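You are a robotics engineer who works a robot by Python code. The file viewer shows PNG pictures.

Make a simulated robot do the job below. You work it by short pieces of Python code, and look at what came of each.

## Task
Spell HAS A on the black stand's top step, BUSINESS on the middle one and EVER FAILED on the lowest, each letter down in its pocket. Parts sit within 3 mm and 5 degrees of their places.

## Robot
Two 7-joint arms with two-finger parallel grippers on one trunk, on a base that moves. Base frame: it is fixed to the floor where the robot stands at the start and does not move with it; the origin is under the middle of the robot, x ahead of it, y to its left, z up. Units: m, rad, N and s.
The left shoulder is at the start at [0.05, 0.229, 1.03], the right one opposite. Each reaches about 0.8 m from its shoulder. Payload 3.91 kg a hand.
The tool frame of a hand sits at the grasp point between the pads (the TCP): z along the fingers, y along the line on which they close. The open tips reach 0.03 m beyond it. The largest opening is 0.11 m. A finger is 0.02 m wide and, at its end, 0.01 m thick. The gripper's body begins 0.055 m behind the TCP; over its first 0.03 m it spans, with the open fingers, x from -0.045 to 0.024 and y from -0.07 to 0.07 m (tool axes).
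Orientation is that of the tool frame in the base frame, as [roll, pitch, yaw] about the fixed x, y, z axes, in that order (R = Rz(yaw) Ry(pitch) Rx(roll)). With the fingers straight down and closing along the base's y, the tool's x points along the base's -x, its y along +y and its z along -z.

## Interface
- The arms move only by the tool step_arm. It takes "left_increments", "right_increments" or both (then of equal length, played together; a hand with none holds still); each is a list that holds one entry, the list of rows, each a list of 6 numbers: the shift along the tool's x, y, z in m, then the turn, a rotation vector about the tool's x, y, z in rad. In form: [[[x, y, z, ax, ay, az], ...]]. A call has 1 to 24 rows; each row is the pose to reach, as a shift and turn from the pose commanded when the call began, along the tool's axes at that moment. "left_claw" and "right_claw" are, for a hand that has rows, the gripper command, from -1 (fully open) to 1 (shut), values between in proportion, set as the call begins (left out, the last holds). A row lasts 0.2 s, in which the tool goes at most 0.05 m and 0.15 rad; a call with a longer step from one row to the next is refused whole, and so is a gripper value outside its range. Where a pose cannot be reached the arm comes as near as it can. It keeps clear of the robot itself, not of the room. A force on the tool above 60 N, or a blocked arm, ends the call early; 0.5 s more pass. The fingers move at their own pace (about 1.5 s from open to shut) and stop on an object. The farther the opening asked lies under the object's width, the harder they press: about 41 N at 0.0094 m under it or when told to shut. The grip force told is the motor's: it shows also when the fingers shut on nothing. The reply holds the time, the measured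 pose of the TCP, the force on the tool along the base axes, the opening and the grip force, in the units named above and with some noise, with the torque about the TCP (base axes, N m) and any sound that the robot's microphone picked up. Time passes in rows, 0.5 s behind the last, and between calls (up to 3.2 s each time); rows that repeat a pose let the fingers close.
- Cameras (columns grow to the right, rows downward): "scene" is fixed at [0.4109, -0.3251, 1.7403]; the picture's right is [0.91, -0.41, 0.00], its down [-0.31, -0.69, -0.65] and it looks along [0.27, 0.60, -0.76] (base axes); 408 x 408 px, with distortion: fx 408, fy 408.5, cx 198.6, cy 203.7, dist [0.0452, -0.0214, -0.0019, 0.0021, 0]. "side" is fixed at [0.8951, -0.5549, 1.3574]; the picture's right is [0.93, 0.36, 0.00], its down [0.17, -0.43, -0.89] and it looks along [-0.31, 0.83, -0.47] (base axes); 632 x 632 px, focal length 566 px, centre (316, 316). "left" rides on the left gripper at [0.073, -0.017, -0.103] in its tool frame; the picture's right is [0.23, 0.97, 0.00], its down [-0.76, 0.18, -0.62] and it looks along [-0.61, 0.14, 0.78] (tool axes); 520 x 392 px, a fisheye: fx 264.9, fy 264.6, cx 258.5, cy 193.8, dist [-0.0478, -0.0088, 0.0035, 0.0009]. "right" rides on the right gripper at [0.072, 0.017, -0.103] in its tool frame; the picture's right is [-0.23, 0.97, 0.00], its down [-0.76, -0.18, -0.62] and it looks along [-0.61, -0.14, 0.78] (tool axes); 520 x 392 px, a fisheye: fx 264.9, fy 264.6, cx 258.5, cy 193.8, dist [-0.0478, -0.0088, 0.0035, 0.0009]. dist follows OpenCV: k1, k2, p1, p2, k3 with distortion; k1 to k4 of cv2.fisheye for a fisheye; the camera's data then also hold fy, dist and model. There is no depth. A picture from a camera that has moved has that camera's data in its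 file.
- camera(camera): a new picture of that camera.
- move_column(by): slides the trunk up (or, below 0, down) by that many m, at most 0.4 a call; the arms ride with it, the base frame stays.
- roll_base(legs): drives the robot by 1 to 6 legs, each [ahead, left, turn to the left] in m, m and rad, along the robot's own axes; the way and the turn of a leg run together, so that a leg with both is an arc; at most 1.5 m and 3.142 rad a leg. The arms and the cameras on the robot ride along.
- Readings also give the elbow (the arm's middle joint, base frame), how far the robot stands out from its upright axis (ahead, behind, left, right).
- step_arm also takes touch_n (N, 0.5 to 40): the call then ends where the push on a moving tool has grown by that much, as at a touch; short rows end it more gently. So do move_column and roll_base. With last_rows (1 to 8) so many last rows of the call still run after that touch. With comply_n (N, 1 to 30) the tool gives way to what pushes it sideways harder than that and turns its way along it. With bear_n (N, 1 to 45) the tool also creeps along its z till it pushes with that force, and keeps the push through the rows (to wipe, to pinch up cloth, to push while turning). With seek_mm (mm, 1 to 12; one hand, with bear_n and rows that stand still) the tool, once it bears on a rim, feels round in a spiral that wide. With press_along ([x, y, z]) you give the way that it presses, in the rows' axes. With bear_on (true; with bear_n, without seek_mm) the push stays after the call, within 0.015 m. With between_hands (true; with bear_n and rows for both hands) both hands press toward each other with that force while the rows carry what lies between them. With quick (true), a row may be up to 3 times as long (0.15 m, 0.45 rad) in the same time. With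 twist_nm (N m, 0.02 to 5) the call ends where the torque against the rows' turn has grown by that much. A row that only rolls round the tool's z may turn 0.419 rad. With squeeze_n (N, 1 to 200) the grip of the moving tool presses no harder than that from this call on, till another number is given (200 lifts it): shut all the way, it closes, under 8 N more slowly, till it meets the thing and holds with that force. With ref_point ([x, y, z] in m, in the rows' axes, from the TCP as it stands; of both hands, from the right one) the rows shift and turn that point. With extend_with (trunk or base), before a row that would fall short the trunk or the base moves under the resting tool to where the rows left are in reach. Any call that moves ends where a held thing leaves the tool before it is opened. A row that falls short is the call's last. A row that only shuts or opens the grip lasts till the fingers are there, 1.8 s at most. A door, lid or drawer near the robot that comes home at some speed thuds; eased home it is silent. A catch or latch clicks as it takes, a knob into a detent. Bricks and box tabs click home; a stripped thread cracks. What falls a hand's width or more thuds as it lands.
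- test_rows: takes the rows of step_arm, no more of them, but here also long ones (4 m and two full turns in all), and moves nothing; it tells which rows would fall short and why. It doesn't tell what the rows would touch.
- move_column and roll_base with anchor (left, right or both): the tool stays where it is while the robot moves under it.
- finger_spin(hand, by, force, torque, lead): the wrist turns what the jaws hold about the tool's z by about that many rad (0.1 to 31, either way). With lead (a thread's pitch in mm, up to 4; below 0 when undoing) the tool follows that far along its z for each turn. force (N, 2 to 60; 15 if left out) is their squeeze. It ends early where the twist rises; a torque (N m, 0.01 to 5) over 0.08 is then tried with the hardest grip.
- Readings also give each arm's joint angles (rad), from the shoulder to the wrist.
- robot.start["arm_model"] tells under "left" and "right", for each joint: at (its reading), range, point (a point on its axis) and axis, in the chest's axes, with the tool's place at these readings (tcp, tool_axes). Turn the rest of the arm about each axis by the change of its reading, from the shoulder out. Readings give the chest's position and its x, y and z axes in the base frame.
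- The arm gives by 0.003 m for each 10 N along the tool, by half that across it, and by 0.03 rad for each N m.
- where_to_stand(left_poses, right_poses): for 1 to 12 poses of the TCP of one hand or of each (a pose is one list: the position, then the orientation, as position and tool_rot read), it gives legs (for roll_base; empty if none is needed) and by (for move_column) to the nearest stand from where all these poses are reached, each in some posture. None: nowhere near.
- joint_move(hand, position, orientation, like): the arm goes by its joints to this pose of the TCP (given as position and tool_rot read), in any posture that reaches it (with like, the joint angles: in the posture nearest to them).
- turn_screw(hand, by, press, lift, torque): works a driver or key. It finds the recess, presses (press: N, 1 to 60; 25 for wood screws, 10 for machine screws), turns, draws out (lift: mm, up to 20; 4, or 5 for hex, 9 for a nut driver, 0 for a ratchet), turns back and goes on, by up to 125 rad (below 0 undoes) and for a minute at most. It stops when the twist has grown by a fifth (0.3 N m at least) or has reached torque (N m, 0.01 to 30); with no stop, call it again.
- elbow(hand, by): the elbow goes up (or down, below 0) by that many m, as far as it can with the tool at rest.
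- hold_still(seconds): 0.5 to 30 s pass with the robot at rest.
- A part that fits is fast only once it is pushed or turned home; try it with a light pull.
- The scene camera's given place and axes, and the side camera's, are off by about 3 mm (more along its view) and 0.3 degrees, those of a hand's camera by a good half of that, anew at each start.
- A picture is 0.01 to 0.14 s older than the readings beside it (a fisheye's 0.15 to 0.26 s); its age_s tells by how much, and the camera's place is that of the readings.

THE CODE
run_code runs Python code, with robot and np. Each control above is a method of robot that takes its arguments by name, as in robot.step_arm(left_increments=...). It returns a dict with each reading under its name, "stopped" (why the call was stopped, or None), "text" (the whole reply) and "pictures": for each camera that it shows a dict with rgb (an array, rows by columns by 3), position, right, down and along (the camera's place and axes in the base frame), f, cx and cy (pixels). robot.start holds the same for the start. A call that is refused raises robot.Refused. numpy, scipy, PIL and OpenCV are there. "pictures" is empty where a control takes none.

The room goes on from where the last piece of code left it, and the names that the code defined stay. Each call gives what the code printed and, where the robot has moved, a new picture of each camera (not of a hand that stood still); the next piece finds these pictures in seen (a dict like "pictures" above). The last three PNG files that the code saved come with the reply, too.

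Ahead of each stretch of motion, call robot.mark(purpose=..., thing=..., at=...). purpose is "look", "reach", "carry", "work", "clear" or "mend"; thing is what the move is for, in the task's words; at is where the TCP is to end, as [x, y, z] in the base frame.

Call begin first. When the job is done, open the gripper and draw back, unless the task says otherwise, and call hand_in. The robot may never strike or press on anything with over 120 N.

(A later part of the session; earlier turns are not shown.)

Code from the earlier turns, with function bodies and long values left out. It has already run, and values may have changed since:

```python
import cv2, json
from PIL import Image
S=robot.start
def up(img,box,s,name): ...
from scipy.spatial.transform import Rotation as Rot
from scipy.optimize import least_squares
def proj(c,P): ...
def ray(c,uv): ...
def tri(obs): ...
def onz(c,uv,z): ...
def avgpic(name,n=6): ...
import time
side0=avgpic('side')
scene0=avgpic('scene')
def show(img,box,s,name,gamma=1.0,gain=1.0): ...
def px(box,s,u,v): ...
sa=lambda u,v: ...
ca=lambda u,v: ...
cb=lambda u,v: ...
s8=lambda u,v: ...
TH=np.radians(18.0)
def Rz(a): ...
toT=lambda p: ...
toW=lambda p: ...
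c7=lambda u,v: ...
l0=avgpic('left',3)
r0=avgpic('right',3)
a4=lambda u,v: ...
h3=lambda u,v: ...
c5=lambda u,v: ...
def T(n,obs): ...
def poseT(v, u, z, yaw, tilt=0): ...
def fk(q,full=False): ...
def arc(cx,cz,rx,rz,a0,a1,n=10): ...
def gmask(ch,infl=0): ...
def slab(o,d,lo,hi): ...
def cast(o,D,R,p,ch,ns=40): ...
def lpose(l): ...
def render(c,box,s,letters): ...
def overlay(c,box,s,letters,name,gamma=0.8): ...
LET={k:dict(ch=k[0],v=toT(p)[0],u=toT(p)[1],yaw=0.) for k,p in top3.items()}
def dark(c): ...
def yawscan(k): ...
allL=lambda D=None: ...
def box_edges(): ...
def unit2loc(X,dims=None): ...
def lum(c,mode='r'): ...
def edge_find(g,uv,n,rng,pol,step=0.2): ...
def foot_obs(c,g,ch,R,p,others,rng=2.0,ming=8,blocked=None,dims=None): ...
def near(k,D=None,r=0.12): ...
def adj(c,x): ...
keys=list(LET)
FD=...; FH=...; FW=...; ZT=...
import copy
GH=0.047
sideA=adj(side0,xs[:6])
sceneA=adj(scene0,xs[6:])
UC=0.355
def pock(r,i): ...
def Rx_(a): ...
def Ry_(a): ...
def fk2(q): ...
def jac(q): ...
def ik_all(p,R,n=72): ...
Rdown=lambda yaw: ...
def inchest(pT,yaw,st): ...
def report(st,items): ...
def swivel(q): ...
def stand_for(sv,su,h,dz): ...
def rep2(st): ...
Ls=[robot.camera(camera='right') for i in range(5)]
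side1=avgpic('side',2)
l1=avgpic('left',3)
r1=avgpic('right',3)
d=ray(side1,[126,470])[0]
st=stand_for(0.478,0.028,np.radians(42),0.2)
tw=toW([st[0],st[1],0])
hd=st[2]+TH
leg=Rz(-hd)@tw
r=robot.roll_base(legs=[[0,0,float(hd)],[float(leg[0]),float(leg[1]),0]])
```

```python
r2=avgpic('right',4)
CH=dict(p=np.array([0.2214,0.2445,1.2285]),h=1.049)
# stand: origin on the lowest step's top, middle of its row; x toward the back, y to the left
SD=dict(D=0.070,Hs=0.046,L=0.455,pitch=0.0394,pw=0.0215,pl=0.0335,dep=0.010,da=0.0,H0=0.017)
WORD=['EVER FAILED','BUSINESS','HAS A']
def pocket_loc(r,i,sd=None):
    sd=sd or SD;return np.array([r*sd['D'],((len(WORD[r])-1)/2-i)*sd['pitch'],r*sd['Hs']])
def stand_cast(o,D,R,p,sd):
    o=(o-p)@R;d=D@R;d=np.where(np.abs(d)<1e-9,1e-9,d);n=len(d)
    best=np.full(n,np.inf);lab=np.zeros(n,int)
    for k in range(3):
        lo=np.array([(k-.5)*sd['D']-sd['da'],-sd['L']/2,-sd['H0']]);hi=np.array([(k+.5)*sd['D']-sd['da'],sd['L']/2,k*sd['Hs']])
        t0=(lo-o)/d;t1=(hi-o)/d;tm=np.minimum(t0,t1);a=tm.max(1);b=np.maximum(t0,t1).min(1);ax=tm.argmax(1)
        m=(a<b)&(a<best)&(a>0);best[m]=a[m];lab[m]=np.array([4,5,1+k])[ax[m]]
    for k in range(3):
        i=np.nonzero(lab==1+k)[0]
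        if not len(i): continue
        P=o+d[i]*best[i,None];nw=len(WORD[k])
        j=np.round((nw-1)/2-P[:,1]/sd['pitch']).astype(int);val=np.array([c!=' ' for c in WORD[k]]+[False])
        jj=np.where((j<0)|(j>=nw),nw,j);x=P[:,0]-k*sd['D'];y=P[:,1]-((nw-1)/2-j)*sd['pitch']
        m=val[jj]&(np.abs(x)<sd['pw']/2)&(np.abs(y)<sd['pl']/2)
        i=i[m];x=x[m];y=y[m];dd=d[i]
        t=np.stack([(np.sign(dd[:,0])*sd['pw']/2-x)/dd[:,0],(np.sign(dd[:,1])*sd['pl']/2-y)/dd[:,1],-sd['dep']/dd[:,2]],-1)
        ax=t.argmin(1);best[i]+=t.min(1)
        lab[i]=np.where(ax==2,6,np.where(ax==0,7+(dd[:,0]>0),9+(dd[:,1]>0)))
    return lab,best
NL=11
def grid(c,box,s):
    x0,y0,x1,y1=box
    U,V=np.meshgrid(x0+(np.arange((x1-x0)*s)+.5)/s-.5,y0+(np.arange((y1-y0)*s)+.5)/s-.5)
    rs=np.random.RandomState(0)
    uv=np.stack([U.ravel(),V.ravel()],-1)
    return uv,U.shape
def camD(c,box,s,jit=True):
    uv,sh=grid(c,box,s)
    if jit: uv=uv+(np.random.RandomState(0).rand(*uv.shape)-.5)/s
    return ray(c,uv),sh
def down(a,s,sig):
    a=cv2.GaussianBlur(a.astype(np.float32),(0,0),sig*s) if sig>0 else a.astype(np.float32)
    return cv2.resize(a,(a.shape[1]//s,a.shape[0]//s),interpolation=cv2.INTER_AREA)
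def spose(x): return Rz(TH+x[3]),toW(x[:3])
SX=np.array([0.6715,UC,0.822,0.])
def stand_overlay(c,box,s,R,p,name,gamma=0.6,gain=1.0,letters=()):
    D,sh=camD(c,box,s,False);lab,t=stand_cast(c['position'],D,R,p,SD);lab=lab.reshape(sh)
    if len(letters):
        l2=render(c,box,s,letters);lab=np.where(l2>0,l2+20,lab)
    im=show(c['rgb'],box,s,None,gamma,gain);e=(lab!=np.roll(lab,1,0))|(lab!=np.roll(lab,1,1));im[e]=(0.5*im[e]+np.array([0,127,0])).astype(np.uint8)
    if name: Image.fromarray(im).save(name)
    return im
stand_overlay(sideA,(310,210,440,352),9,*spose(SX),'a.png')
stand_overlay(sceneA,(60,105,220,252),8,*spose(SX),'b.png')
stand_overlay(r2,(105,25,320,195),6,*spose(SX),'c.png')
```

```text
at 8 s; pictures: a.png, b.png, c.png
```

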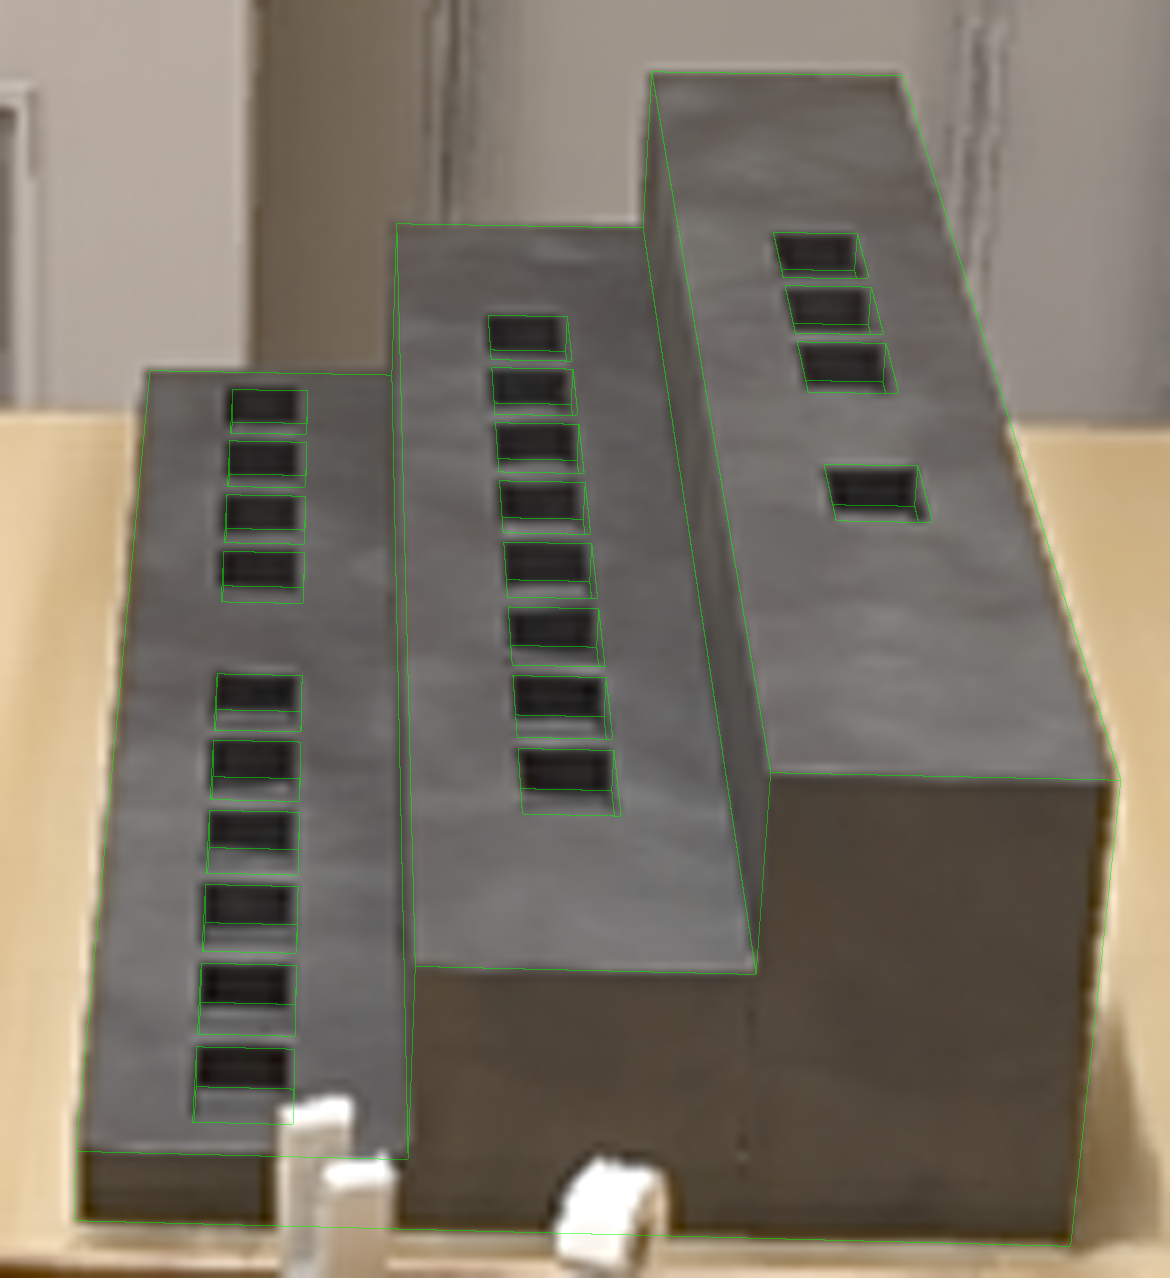

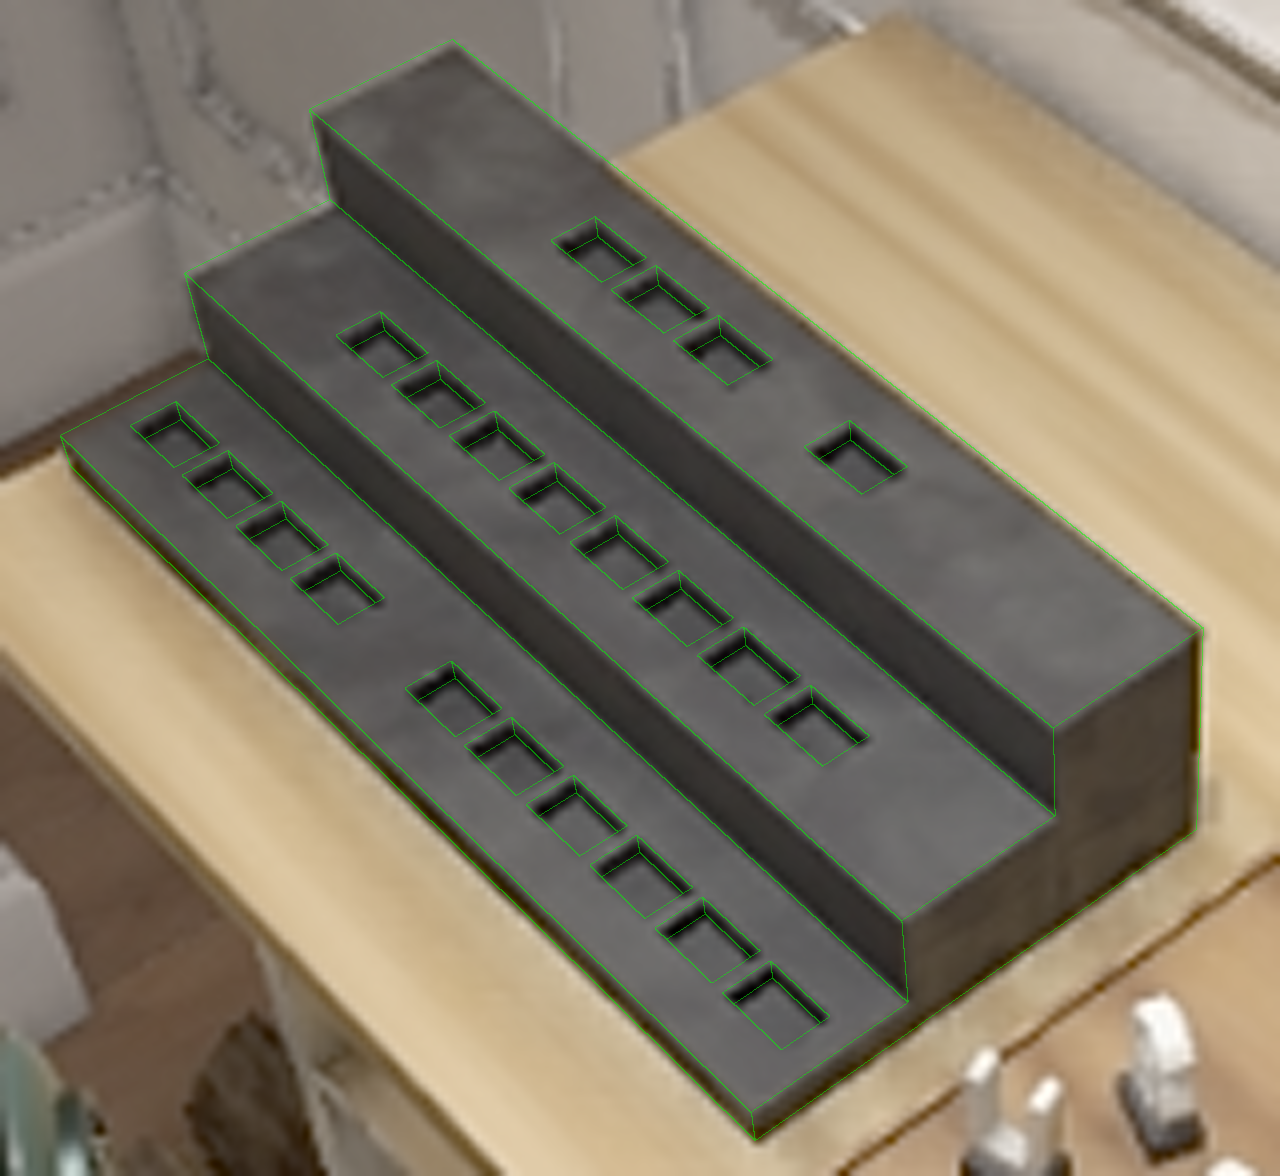

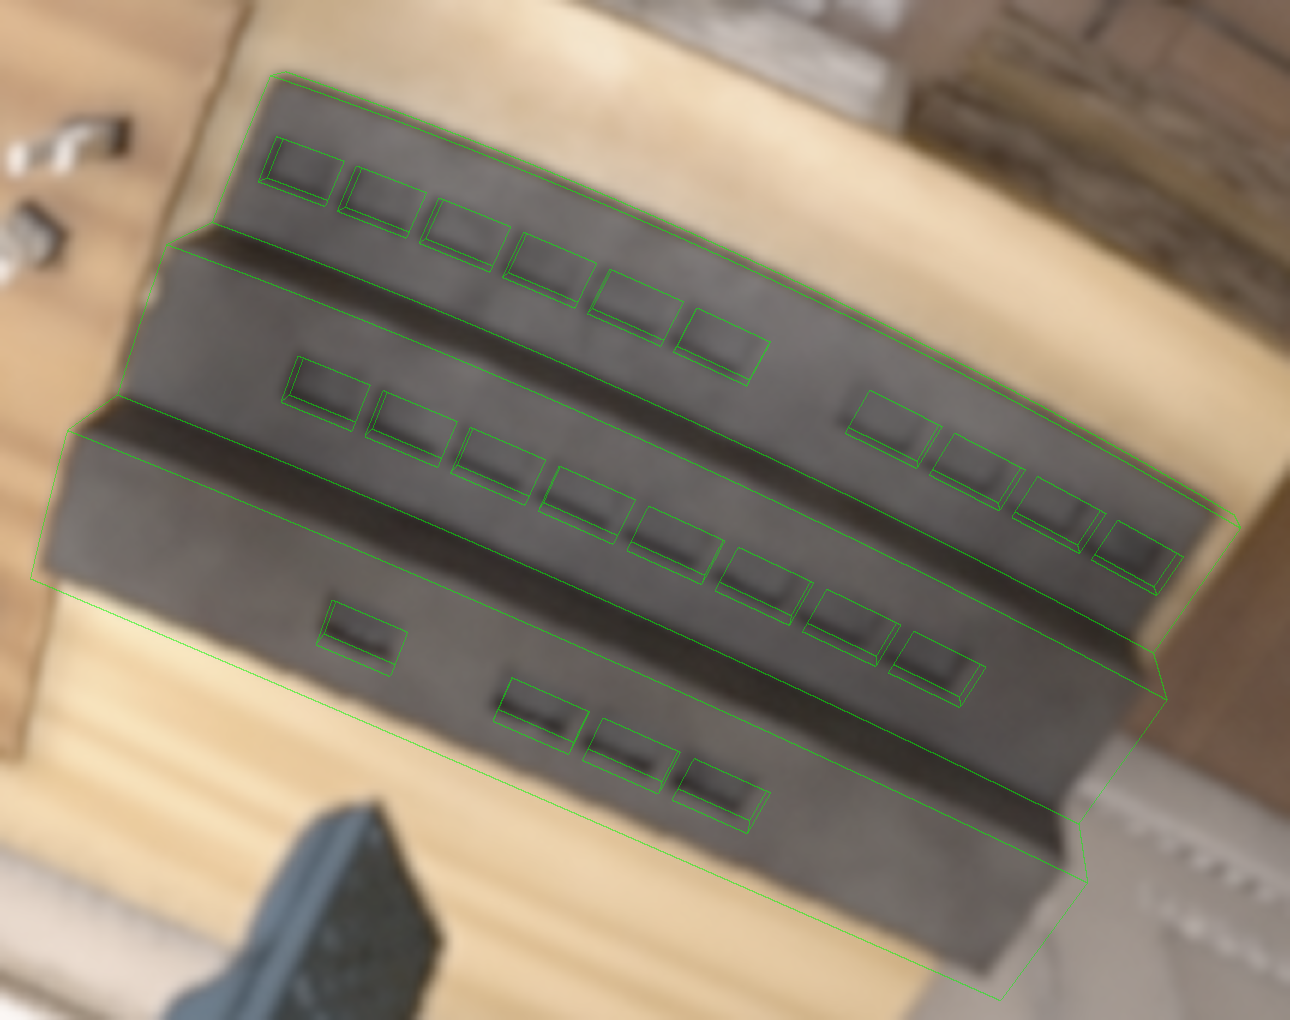

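```python
def tipsT(w):
    return np.array([[sx*0.01,sy*(w/2+t),0.03] for sy in(-1,1) for sx,t in((1,0),(-1,0),(-1,.01),(1,.01))])
def mark(im,box,s,uv,col=(255,0,0),r=3):
    for p in np.atleast_2d(uv):
        cv2.circle(im,(int(round((p[0]-box[0]+.5)*s-.5)),int(round((p[1]-box[1]+.5)*s-.5))),r,col,-1)
    return im
def rpose(r,h='right'): return np.array(r[h+'_position']),Rot.from_euler('xyz',r[h+'_tool_rot']).as_matrix()
box=(60,120,240,230);im=show(side0['rgb'],box,7,None,0.6)
for h in('left','right'):
    p,R=rpose(S,h);mark(im,box,7,proj(sideA,tipsT(0.11)@R.T+p))
box2=(0,150,120,330);im2=show(scene0['rgb'],box2,7,None,0.6)
for h in('left','right'):
    p,R=rpose(S,h);mark(im2,box2,7,proj(sceneA,tipsT(0.11)@R.T+p))
o=np.zeros((1260,1260+840,3),np.uint8);o[:770,:1260]=im;o[:,1260:]=im2;Image.fromarray(o).save('a.png')
box=(120,100,420,230);im=stand_overlay(l1,box,5,*spose(SX),None);Image.fromarray(im).save('b.png')
box=(130,60,520,220);im=stand_overlay(r1,box,4,*spose(SX),None,letters=allL())
p,R=rpose(S);mark(im,box,4,proj(r0,tipsT(0.11)@R.T+p));Image.fromarray(im).save('c.png')
```

```text
at 8 s; pictures: b.png, c.png
```

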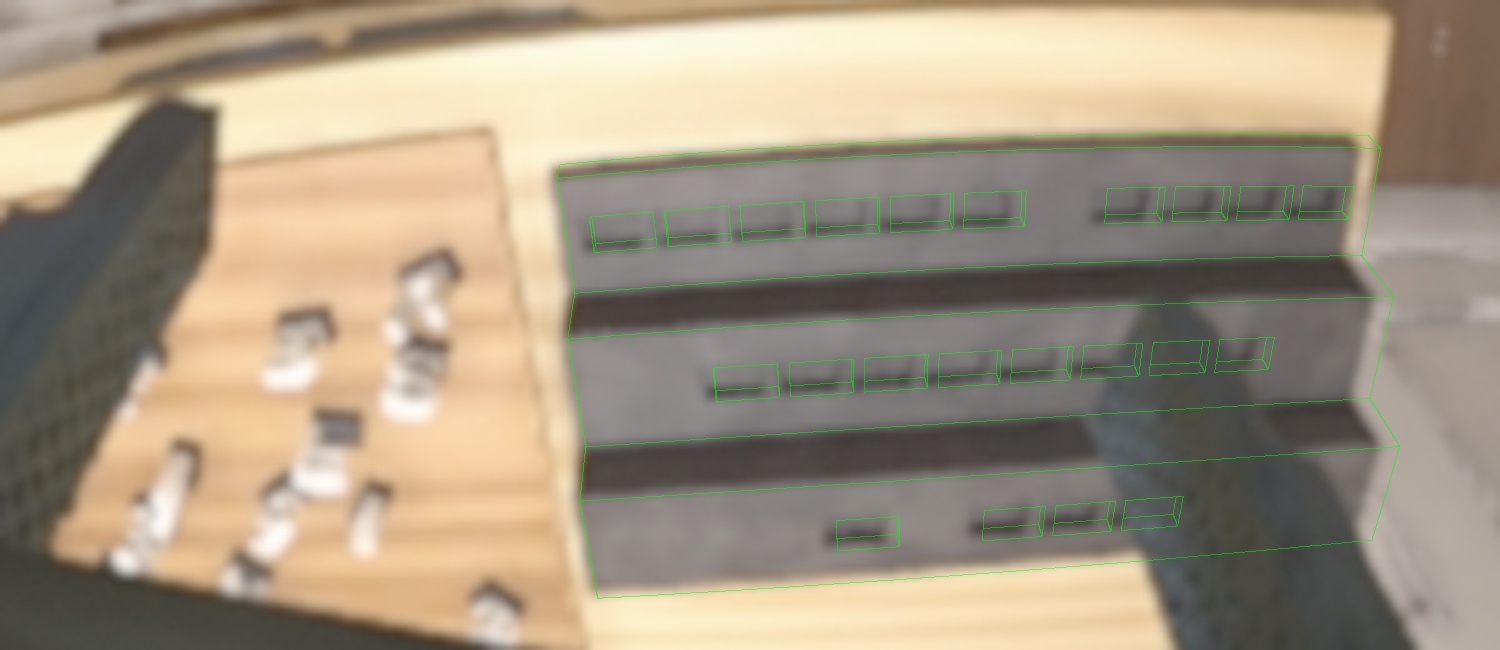

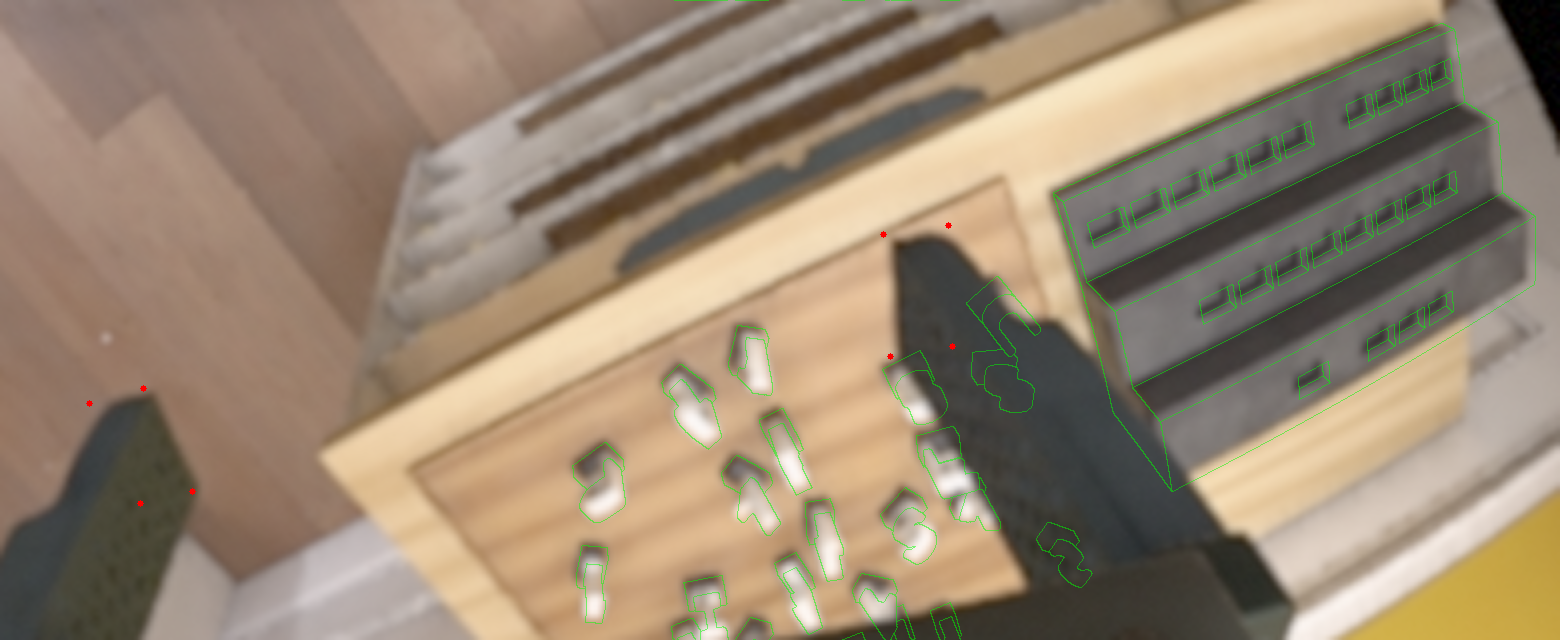

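View /workdir/runs/start0/a.png

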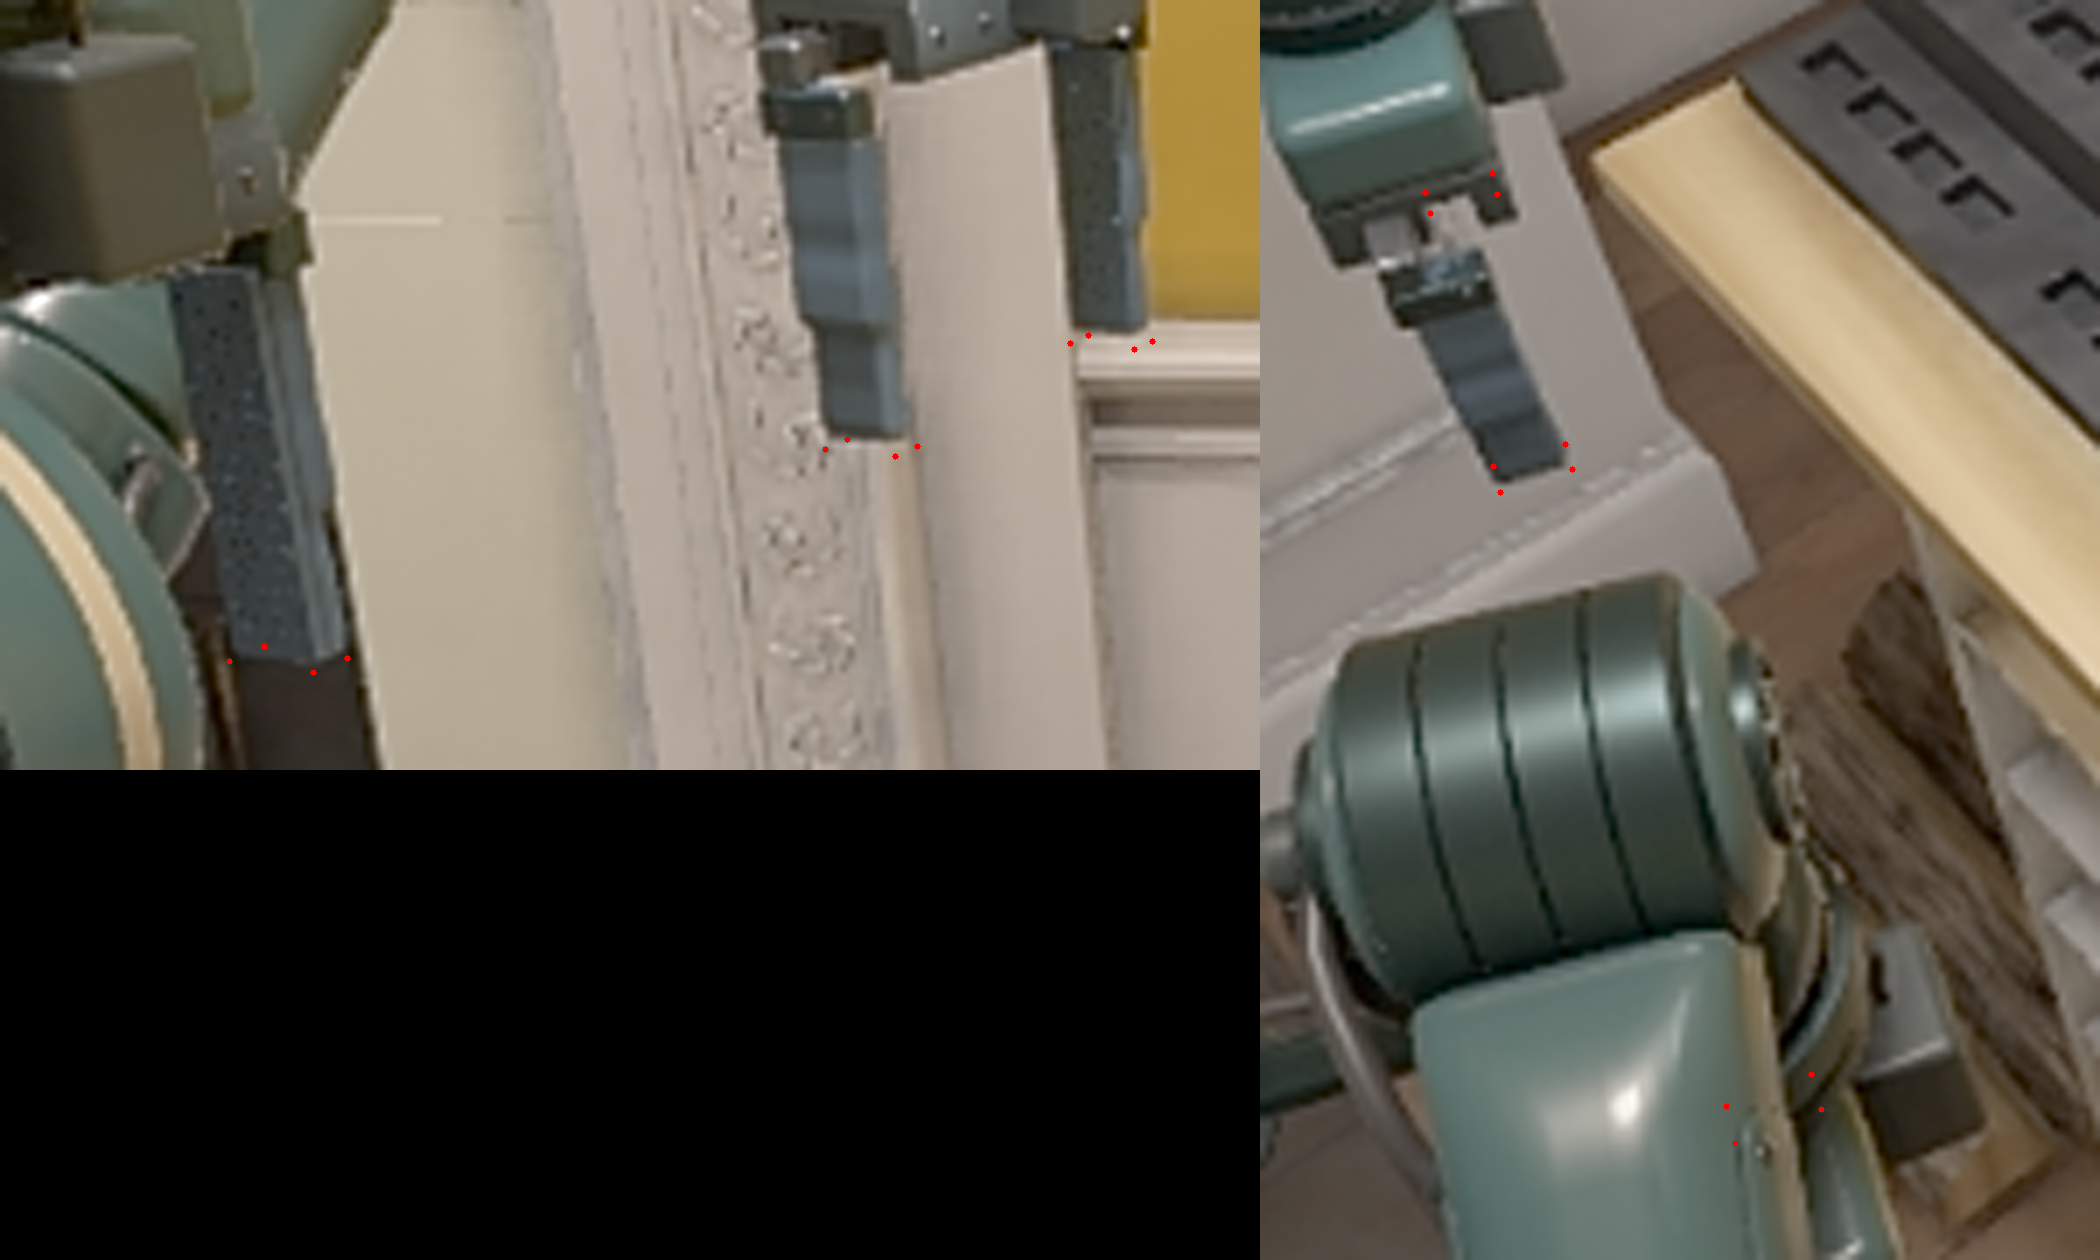

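```python
l2=avgpic('left',3)
SDK=['D','Hs','L','pitch','pw','pl','dep','da','H0']
def stand_segs(sd,pockets=True):
    D,Hs,L,da,H0=sd['D'],sd['Hs'],sd['L']/2,sd['da'],sd['H0'];E=[]
    for k in range(3):
        a0,a1,z=(k-.5)*D-da,(k+.5)*D-da,k*Hs;zb=(k-1)*Hs if k else -H0
        E+=[((a0,-L,z),(a0,L,z)),((a0,-L,zb),(a0,L,zb))]
        for s in(-1,1): E+=[((a0,s*L,z),(a1,s*L,z)),((a0,s*L,z),(a0,s*L,zb))]
    E+=[((a1,-L,z),(a1,L,z)),((a1,-L,z),(a1,-L,-H0)),((-.5*D-da,-L,-H0),(a1,-L,-H0))]
    return np.array(E,float)
def stand_obs(c,g,R,p,sd,rng,blocked=None,letters=(),ming=2.5):
    E=stand_segs(sd);I=[];Ts=[];N=[]
    for i,(a,b) in enumerate(E):
        if i==0 or i==1:
            w=np.linalg.norm(proj(c,R@E[0].mean(0)+p)-proj(c,R@E[1].mean(0)+p))
            if w<4 and i==0: continue
        ts=np.linspace(0,1,200);uv=proj(c,(a+(b-a)*ts[:,None])@R.T+p);s=np.r_[0,np.cumsum(np.linalg.norm(np.diff(uv,axis=0),axis=1))]
        if s[-1]<7: continue
        t=np.interp(np.arange(3,s[-1]-3,1.5),s,ts);P=(a+(b-a)*t[:,None])@R.T+p
        tn=proj(c,P+R@(b-a)*1e-3)-proj(c,P);tn/=np.linalg.norm(tn,axis=1)[:,None]
        I+=[i]*len(t);Ts+=list(t);N+=list(np.stack([tn[:,1],-tn[:,0]],-1))
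    I=np.array(I);Ts=np.array(Ts);N=np.array(N)
    P=(E[I,0]+(E[I,1]-E[I,0])*Ts[:,None])@R.T+p;uv=proj(c,P);H,W=g.shape
    ok=(uv[:,0]>8)&(uv[:,0]<W-9)&(uv[:,1]>8)&(uv[:,1]<H-9)&((P-c['position'])@c['along']>0.02)
    I,Ts,N,P,uv=I[ok],Ts[ok],N[ok],P[ok],uv[ok]
    d=P-c['position'];dist=np.linalg.norm(d,axis=1);lab,t=stand_cast(c['position'],d/dist[:,None],R,p,sd);ok=t>dist-0.001
    la=[stand_cast(c['position'],ray(c,uv+N*o),R,p,sd)[0] for o in(-2.5,-.3,.3,2.5)]
    ok&=(la[0]==la[1])&(la[2]==la[3])&(la[1]!=la[2])
    for o in(-4,0,4):
        if blocked is not None: ok&=~blocked(uv+N*o)
        for ch,R2,p2 in letters:
            tf,tg=cast(c['position'],ray(c,uv+N*o),R2,p2,ch,12);ok&=~np.isfinite(tf)&~np.isfinite(tg)
    I,Ts,N,uv=I[ok],Ts[ok],N[ok],uv[ok];out=(np.where(la[1]==0,-1,0)+np.where(la[2]==0,1,0))[ok]
    s,m=edge_find(g,uv,N,rng,0);ok=m>ming
    return I[ok],Ts[ok],N[ok],(uv+N*s[:,None])[ok],out[ok]
def polymask(polys,dil=3):
    m=np.zeros((392,520),np.uint8)
    for p in polys: cv2.fillPoly(m,[np.round(p).astype(np.int32)],1)
    m=cv2.dilate(m,np.ones((2*dil+1,2*dil+1),np.uint8))
    return lambda uv:m[np.clip(np.round(uv[:,1]).astype(int),0,391),np.clip(np.round(uv[:,0]).astype(int),0,519)]>0
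blkR=polymask([[(168,157),(180,181),(158,243),(385,205),(354,150),(352,118),(368,117),(380,138),(395,140),(436,192),(455,200),(460,255),(490,330),(470,392),(60,392),(82,290),(95,248),(108,243),(132,192),(158,160)]])
blkL=polymask([[(164,119),(164,150),(130,212),(357,249),(338,180),(350,158),(362,162),(378,190),(388,195),(412,250),(430,255),(455,392),(25,392),(50,232),(68,193),(85,190),(120,141),(150,120)]])
def hadj(c,x):
    # x: shift and turn in the camera's own axes
    c=dict(c);A=np.array([c['right'],c['down'],c['along']]).T;c['position']=c['position']+A@x[:3];A=A@Rot.from_rotvec(x[3:6]).as_matrix()
    c['right'],c['down'],c['along']=A.T;return c
VIEWS=[('side',side0,None),('scene',scene0,None),('right',r0,blkR),('right',r1,blkR),('right',r2,blkR),('left',l0,blkL),('left',l1,blkL),('left',l2,blkL)]
CN=['side','scene','right','left'];CX={k:np.zeros(6) for k in CN};VX=np.zeros((len(VIEWS),6));EB=np.zeros(4)
def unpack(x):
    i=0;cx={}
    for k in CN: cx[k]=x[i:i+6];i+=6
    vx=x[i:i+6*len(VIEWS)].reshape(-1,6);i+=vx.size
    sx=x[i:i+4];i+=4;sd=dict(SD);sd.update(zip(['D','Hs','L','H0'],x[i:i+4]));i+=4
    eb=x[i:i+4];i+=4;zt=x[i];dims=x[i+1:i+4];i+=4
    return cx,vx,sx,sd,eb,zt,dims,x[i:].reshape(-1,3)
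def joint(rngs):
    global CX,VX,SX,SD,EB,ZT,FW,FD,FH
    for rng in rngs:
        OB=[]
        for j,(n,c,b) in enumerate(VIEWS):
            cc=hadj(c,CX[n]+VX[j]);g=lum(c)
            so=stand_obs(cc,g,*spose(SX),SD,rng,b,[l for l,k in zip(allL(),LET) if k in('U','S1')])
            fo=[]
            for i,k in enumerate(keys):
                R,p=lpose(LET[k]);uv=proj(cc,p)[0]
                if not(8<uv[0]<g.shape[1]-8 and 8<uv[1]<g.shape[0]-8) or (j>1 and np.linalg.norm(p-cc['position'])>0.4): continue
                try: X,N,uv=foot_obs(cc,g,LET[k]['ch'],R,p,near(k),min(rng,2.5),blocked=b)
                except IndexError: continue
                if len(X): fo.append((np.full(len(X),i),X,N,uv))
            OB.append((so,[np.concatenate(a) for a in zip(*fo)] if fo else None))
        def res(x,split=False):
            cx,vx,sx,sd,eb,zt,dims,lp=unpack(x);E=stand_segs(sd);R,p=spose(sx);out=[]
            for j,(n,c,b) in enumerate(VIEWS):
                cc=hadj(c,cx[n]+vx[j]);(I,Ts,N,uv,o),fo=OB[j];e=eb[CN.index(n)]
                out.append((((proj(cc,(E[I,0]+(E[I,1]-E[I,0])*Ts[:,None])@R.T+p)-uv)*N).sum(1)+e*o)*0.5 if len(I) else np.zeros(0))
                if fo is not None:
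                    i,X,N,uv=fo;Pl=unit2loc(X,dims);y=lp[i,2];P=toW(np.stack([lp[i,0]+Pl[:,0]*np.cos(y)-Pl[:,1]*np.sin(y),lp[i,1]+Pl[:,0]*np.sin(y)+Pl[:,1]*np.cos(y),zt+Pl[:,2]],-1))
                    out.append((((proj(cc,P)-uv)*N).sum(1)+e)*0.7)
            if split: return out
            for k in CN: out.append(0.3*cx[k]/(np.array([.003,.003,.006,.005,.005,.005]) if k in CN[:2] else np.array([.0015,.0015,.002,.003,.003,.003])))
            out.append(0.3*(vx/np.array([.0007]*3+[.001]*3)).ravel()*np.repeat([100,100]+[1]*(len(VIEWS)-2),6));out.append(eb*2)
            return np.concatenate(out)
        x0=np.r_[np.ravel([CX[k] for k in CN]),VX.ravel(),SX,[SD[k] for k in['D','Hs','L','H0']],EB,ZT,FW,FD,FH,np.ravel([[LET[k]['v'],LET[k]['u'],LET[k]['yaw']] for k in keys])]
        sol=least_squares(res,x0,loss='soft_l1',f_scale=0.3,x_scale='jac',max_nfev=8)
        CX,VX,SX,SD,EB,ZT,(FW,FD,FH),lp=unpack(sol.x)
        for i,k in enumerate(keys): LET[k]['v'],LET[k]['u'],LET[k]['yaw']=lp[i]
        print(rng,SX,{k:round(float(v),4) for k,v in SD.items()},EB,round(ZT,4),np.array([FW,FD,FH]),[(len(o),round(float(np.std(o)),2)) for o in res(sol.x,True) if len(o)])
    print(CX)
def toCam(c0,c1):
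    A=np.array([c0['right'],c0['down'],c0['along']]).T;B=np.array([c1['right'],c1['down'],c1['along']]).T
    return np.r_[A.T@(c1['position']-c0['position']),Rot.from_matrix(A.T@B).as_rotvec()]
CX['side']=toCam(side0,sideA);CX['scene']=toCam(scene0,sceneA)
t=time.time();joint([5,4,3,2,1.5]);print(time.time()-t)
```

```text
5 [0.6714 0.3534 0.8217 0.0005] {'D': 0.0699, 'Hs': 0.0455, 'L': 0.4536, 'pitch': 0.0394, 'pw': 0.0215, 'pl': 0.0335, 'dep': 0.01, 'da': 0.0, 'H0': 0.0179} [ 0.0109  0.0139 -0.3616 -0.1969] 0.81 [0.0317 0.0199 0.0142] [(367, 0.94), (768, 0.16), (510, 0.41), (345, 0.13), (356, 0.67), (420, 0.16), (637, 0.7), (371, 0.46), (566, 0.25), (545, 0.4)]
4 [0.6713 0.353  0.8219 0.0014] {'D': 0.0699, 'Hs': 0.0452, 'L': 0.4521, 'pitch': 0.0394, 'pw': 0.0215, 'pl': 0.0335, 'dep': 0.01, 'da': 0.0, 'H0': 0.0184} [ 0.0533  0.0577 -0.4001 -0.2329] 0.8098 [0.0316 0.0198 0.014 ] [(336, 0.52), (765, 0.16), (512, 0.39), (343, 0.13), (338, 0.26), (417, 0.12), (662, 0.26), (367, 0.13), (565, 0.14), (536, 0.28)]
3 [0.6689 0.3487 0.8147 0.0023] {'D': 0.0705, 'Hs': 0.0446, 'L': 0.4517, 'pitch': 0.0394, 'pw': 0.0215, 'pl': 0.0335, 'dep': 0.01, 'da': 0.0, 'H0': 0.0189} [-0.0291 -0.0026 -0.4485 -0.5231] 0.8005 [0.0318 0.02   0.0143] [(382, 0.24), (759, 0.16), (486, 0.07), (337, 0.13), (377, 0.22), (421, 0.07), (655, 0.19), (454, 0.09), (562, 0.09), (538, 0.12)]
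2 [0.6686 0.3494 0.8164 0.0025] {'D': 0.0703, 'Hs': 0.0445, 'L': 0.451, 'pitch': 0.0394, 'pw': 0.0215, 'pl': 0.0335, 'dep': 0.01, 'da': 0.0, 'H0': 0.0189} [-0.0669 -0.0151 -0.4107 -0.5098] 0.8021 [0.0319 0.02   0.0143] [(392, 0.17), (769, 0.13), (505, 0.05), (344, 0.12), (385, 0.07), (422, 0.07), (653, 0.16), (478, 0.09), (561, 0.09), (536, 0.09)]
1.5 [0.6687 0.3494 0.8161 0.0025] {'D': 0.0704, 'Hs': 0.0445, 'L': 0.4509, 'pitch': 0.0394, 'pw': 0.0215, 'pl': 0.0335, 'dep': 0.01, 'da': 0.0, 'H0': 0.0189} [-0.0676 -0.0118 -0.4071 -0.5094] 0.8019 [0.0319 0.0201 0.0143] [(394, 0.15), (772, 0.11), (515, 0.05), (345, 0.1), (386, 0.07), (422, 0.07), (644, 0.07), (479, 0.09), (561, 0.09), (536, 0.08)]
{'side': array([-0.0004,  0.0031, -0.0008, -0.0037, -0.0023,  0.0032]), 'scene': array([-0.0055,  0.0029,  0.0059, -0.0029,  0.0053, -0.0006]), 'right': array([ 0.0011,  0.0018, -0.    ,  0.0058, -0.0028, -0.0003]), 'left': array([ 0.0005,  0.0027,  0.0016,  0.0112,  0.0009, -0.0004])}
25.07268190383911
at 8 s; pictures: none, as the robot has not moved
```

```python
LET0=copy.deepcopy(LET)
for k,l in LET.items(): print(k,round(l['v'],4),round(l['u'],4),round(np.degrees(l['yaw'])%360,1),end=' | ')
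LAST=r;LOG=[]
p,R=rpose(r);CMD=dict(p=p,R=Rdown(np.radians(240.15)))
YAW=np.radians(222.15)   # unwrapped table yaw of the tool's x
SH=toT(CH['p']+Rz(CH['h'])@[.05,-.229,0]);print('\nshoulder',SH)
def rows_for(poses):
    p0,R0=CMD['p'],CMD['R'];out=[]
    for p,R in poses: out.append([float(a) for a in np.r_[R0.T@(p-p0),Rot.from_matrix(R0.T@R).as_rotvec()]])
    return out
def W(pT,yaw): return toW(pT),Rdown(TH+yaw)
def claw(w): return float(np.clip(1-2*w/0.11,-1,1))
def brief(r):
    p,R=rpose(r);e=Rot.from_matrix(R@CMD['R'].T).as_rotvec()
    print('t',r['clock'],'T',toT(p),'err mm',np.round(toT(p-CMD['p'])*1e3,1),'rot',np.round(toT(e),3),'F',r['right_wrist_force'],'w',r['right_width'],'g',r['right_grasp_force'],'\n   q',np.round(r['right_joint angles'],2),'elb',np.round(toT(r['right_elbow']),3),'chest z',r['chest position'][2],'stop',r['stopped'])
    ex=[l for l in r['text'].split('\n') if ':' not in l or l.split(':')[0] not in r]
    if ex: print('   ',ex)
def go(poses,**kw):
    global LAST
    r=robot.step_arm(right_increments=[rows_for(poses)],**kw);LAST=r
    if not r['stopped']: CMD['p'],CMD['R']=np.array(poses[-1][0]),poses[-1][1]
    LOG.append((dict(CMD),{k:v for k,v in r.items() if k!='pictures'}));brief(r);return r
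def ss(t,a,b):
    x=np.clip((t-a)/(b-a),0,1);return x*x*(3-2*x)
def trap(t,a,b,f=0.25):
    x=np.clip((t-a)/(b-a),0,1);v=1/(1-f)
    return np.where(x<f,v*x*x/(2*f),np.where(x>1-f,1-v*(1-x)**2/(2*f),v*(x-f/2)))
def polar(p): d=np.array(p[:2])-SH[:2];return np.hypot(*d),np.arctan2(d[1],d[0])
p0=toT(CMD['p']);l=LET['D'];p1=np.array([l['v'],l['u'],ZT+FH+GH+0.05]);y1=l['yaw']-np.pi
(ra,aa),(rb,ab)=polar(p0),polar(p1);N=38;t=np.arange(1,N+1)/N
s=trap(t,0.1,1);rr=ra+(rb-ra)*s;az=aa+(ab-aa)*s;z=p0[2]+(0.99-p0[2])*trap(t,0,0.45)+(p1[2]-0.99)*ss(t,0.65,1);yw=YAW+(y1-YAW)*trap(t,0,1,0.12)
P=np.stack([SH[0]+rr*np.cos(az),SH[1]+rr*np.sin(az),z],-1);first=[W(a,b) for a,b in zip(P,yw)]
print(np.abs(np.diff(yw)).max(),np.linalg.norm(np.diff(P,axis=0),axis=1).max())
tr=robot.test_rows(right_increments=[rows_for(first[1::2])]);print(tr)
```

```text
U 0.6891 0.05 107.9 | S1 0.7412 0.0342 248.0 | S2 0.7149 -0.0301 271.4 | F 0.7879 -0.0291 77.8 | L 0.8497 -0.0217 329.1 | S3 0.834 -0.0752 298.5 | S4 0.94 0.0434 40.9 | A1 0.6388 -0.1285 142.3 | R 0.6462 -0.1791 200.0 | E1 0.7149 -0.1359 0.7 | V 0.7379 -0.1744 28.5 | N 0.8068 -0.1401 159.3 | E2 0.8486 -0.1785 184.0 | A2 0.9021 -0.1244 45.2 | A3 0.9776 -0.0777 356.3 | E3 0.9547 -0.1181 176.8 | B 0.9597 -0.1671 267.2 | D 0.8962 -0.2366 129.6 | I1 0.8269 -0.2505 72.6 | E4 0.868 -0.2836 358.5 | H 0.92 -0.3181 40.7 | T 0.8685 -0.3449 69.9 | I2 0.7538 -0.3164 142.8 | P 0.6718 -0.2661 280.9 | 
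shoulder [0.4768 0.0277 1.2285]
0.1422759250455261 0.04056082706283568
{'stopped': None, 'text': 'right hand would fall short: row 13, 14, 15, 16, 17, 18, 19 (row 13: joint 7 at its end (1 is at the shoulder); short by 0.034 m and 2.862 rad; another posture of the arm reaches the last pose; with extend_with the robot looks for a place from which the rows are in reach)', 'right hand would fall short': 'row 13, 14, 15, 16, 17, 18, 19 (row 13: joint 7 at its end (1 is at the shoulder); short by 0.034 m and 2.862 rad; another posture of the arm reaches the last pose; with extend_with the robot looks for a place from which the rows are in reach)', 'pictures': {}}
at 8 s; pictures: scene, side
```

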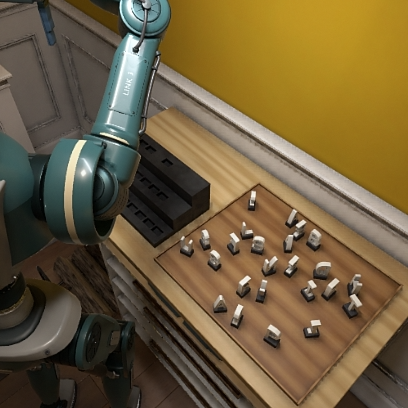

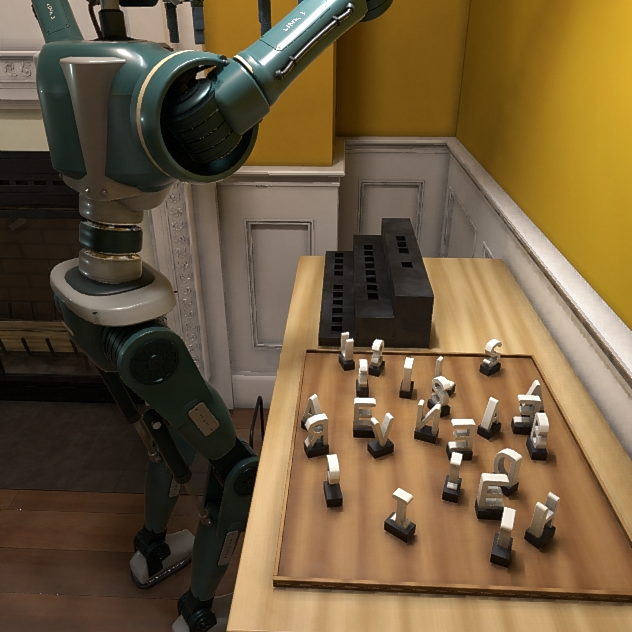

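```python
def rows_for(poses):
    p0,R0=CMD['p'],CMD['R'];out=[];prev=np.zeros(3)
    for p,R in poses:
        rv=Rot.from_matrix(R0.T@R).as_rotvec();n=np.linalg.norm(rv)
        if n>1e-6:
            ax=rv/n if n>0.3 or np.linalg.norm(prev)<2 else np.array([0,0,1.])
            rv=min([rv+ax*2*np.pi*k for k in(-1,0,1)],key=lambda v:np.linalg.norm(v-prev))
        prev=rv;out.append([float(a) for a in np.r_[R0.T@(p-p0),rv]])
    return out
def test(poses):
    return robot.test_rows(right_increments=[rows_for(poses)])['text']
print(test(first[1::2]))
pre=[first[i] for i in (7,13,19,25,31,37)]
ZG=ZT+FH+0.036
def pk(r,i,dz=0.0): return SX[:3]+Rz(SX[3])@pocket_loc(r,i)+[0,0,dz]
print(test(pre+[W([l['v'],l['u'],ZG],y1),W([l['v'],l['u'],ZG+.08],y1),W([0.78,-0.04,ZG+.08],0.3),W(pk(0,10,0.12),np.pi/2),W(pk(0,10,0.04),np.pi/2),W(pk(0,10,0.12),np.pi/2),W(pk(0,0,0.12),np.pi/2),W(pk(0,0,0.04),np.pi/2)]))
```

```text
every row is in reach
every row is in reach
at 8 s; pictures: scene, side
```

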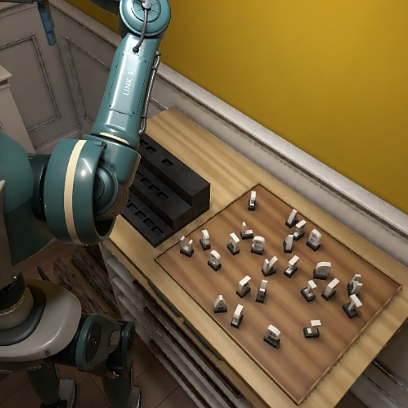

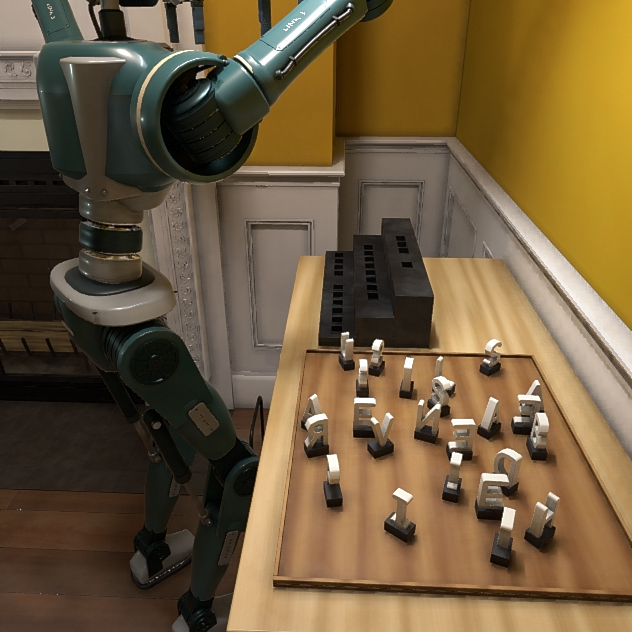

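```python
robot.mark(purpose='reach',thing='letter D',at=list(first[-1][0]))
r=go(first[:16])
r3=avgpic('right',4)
def hc(c): return hadj(c,CX['right'])
stand_overlay(hc(r3),(0,0,520,260),3,*spose(SX),'a.png')
```

```text
t 11.9 T [0.7718 0.3042 0.9909] err mm [-2.1 -2.9 -3.1] rot [-0.004 -0.002 -0.001] F [-0.5, 0.4, -0.7] w 0.1097 g 0.1 
   q [ 1.77  0.83 -1.97  1.81 -1.5   1.3  -0.24] elb [0.786 0.018 1.26 ] chest z 1.2263 stop None
at 12 s; pictures: scene, right, side, a.png
```

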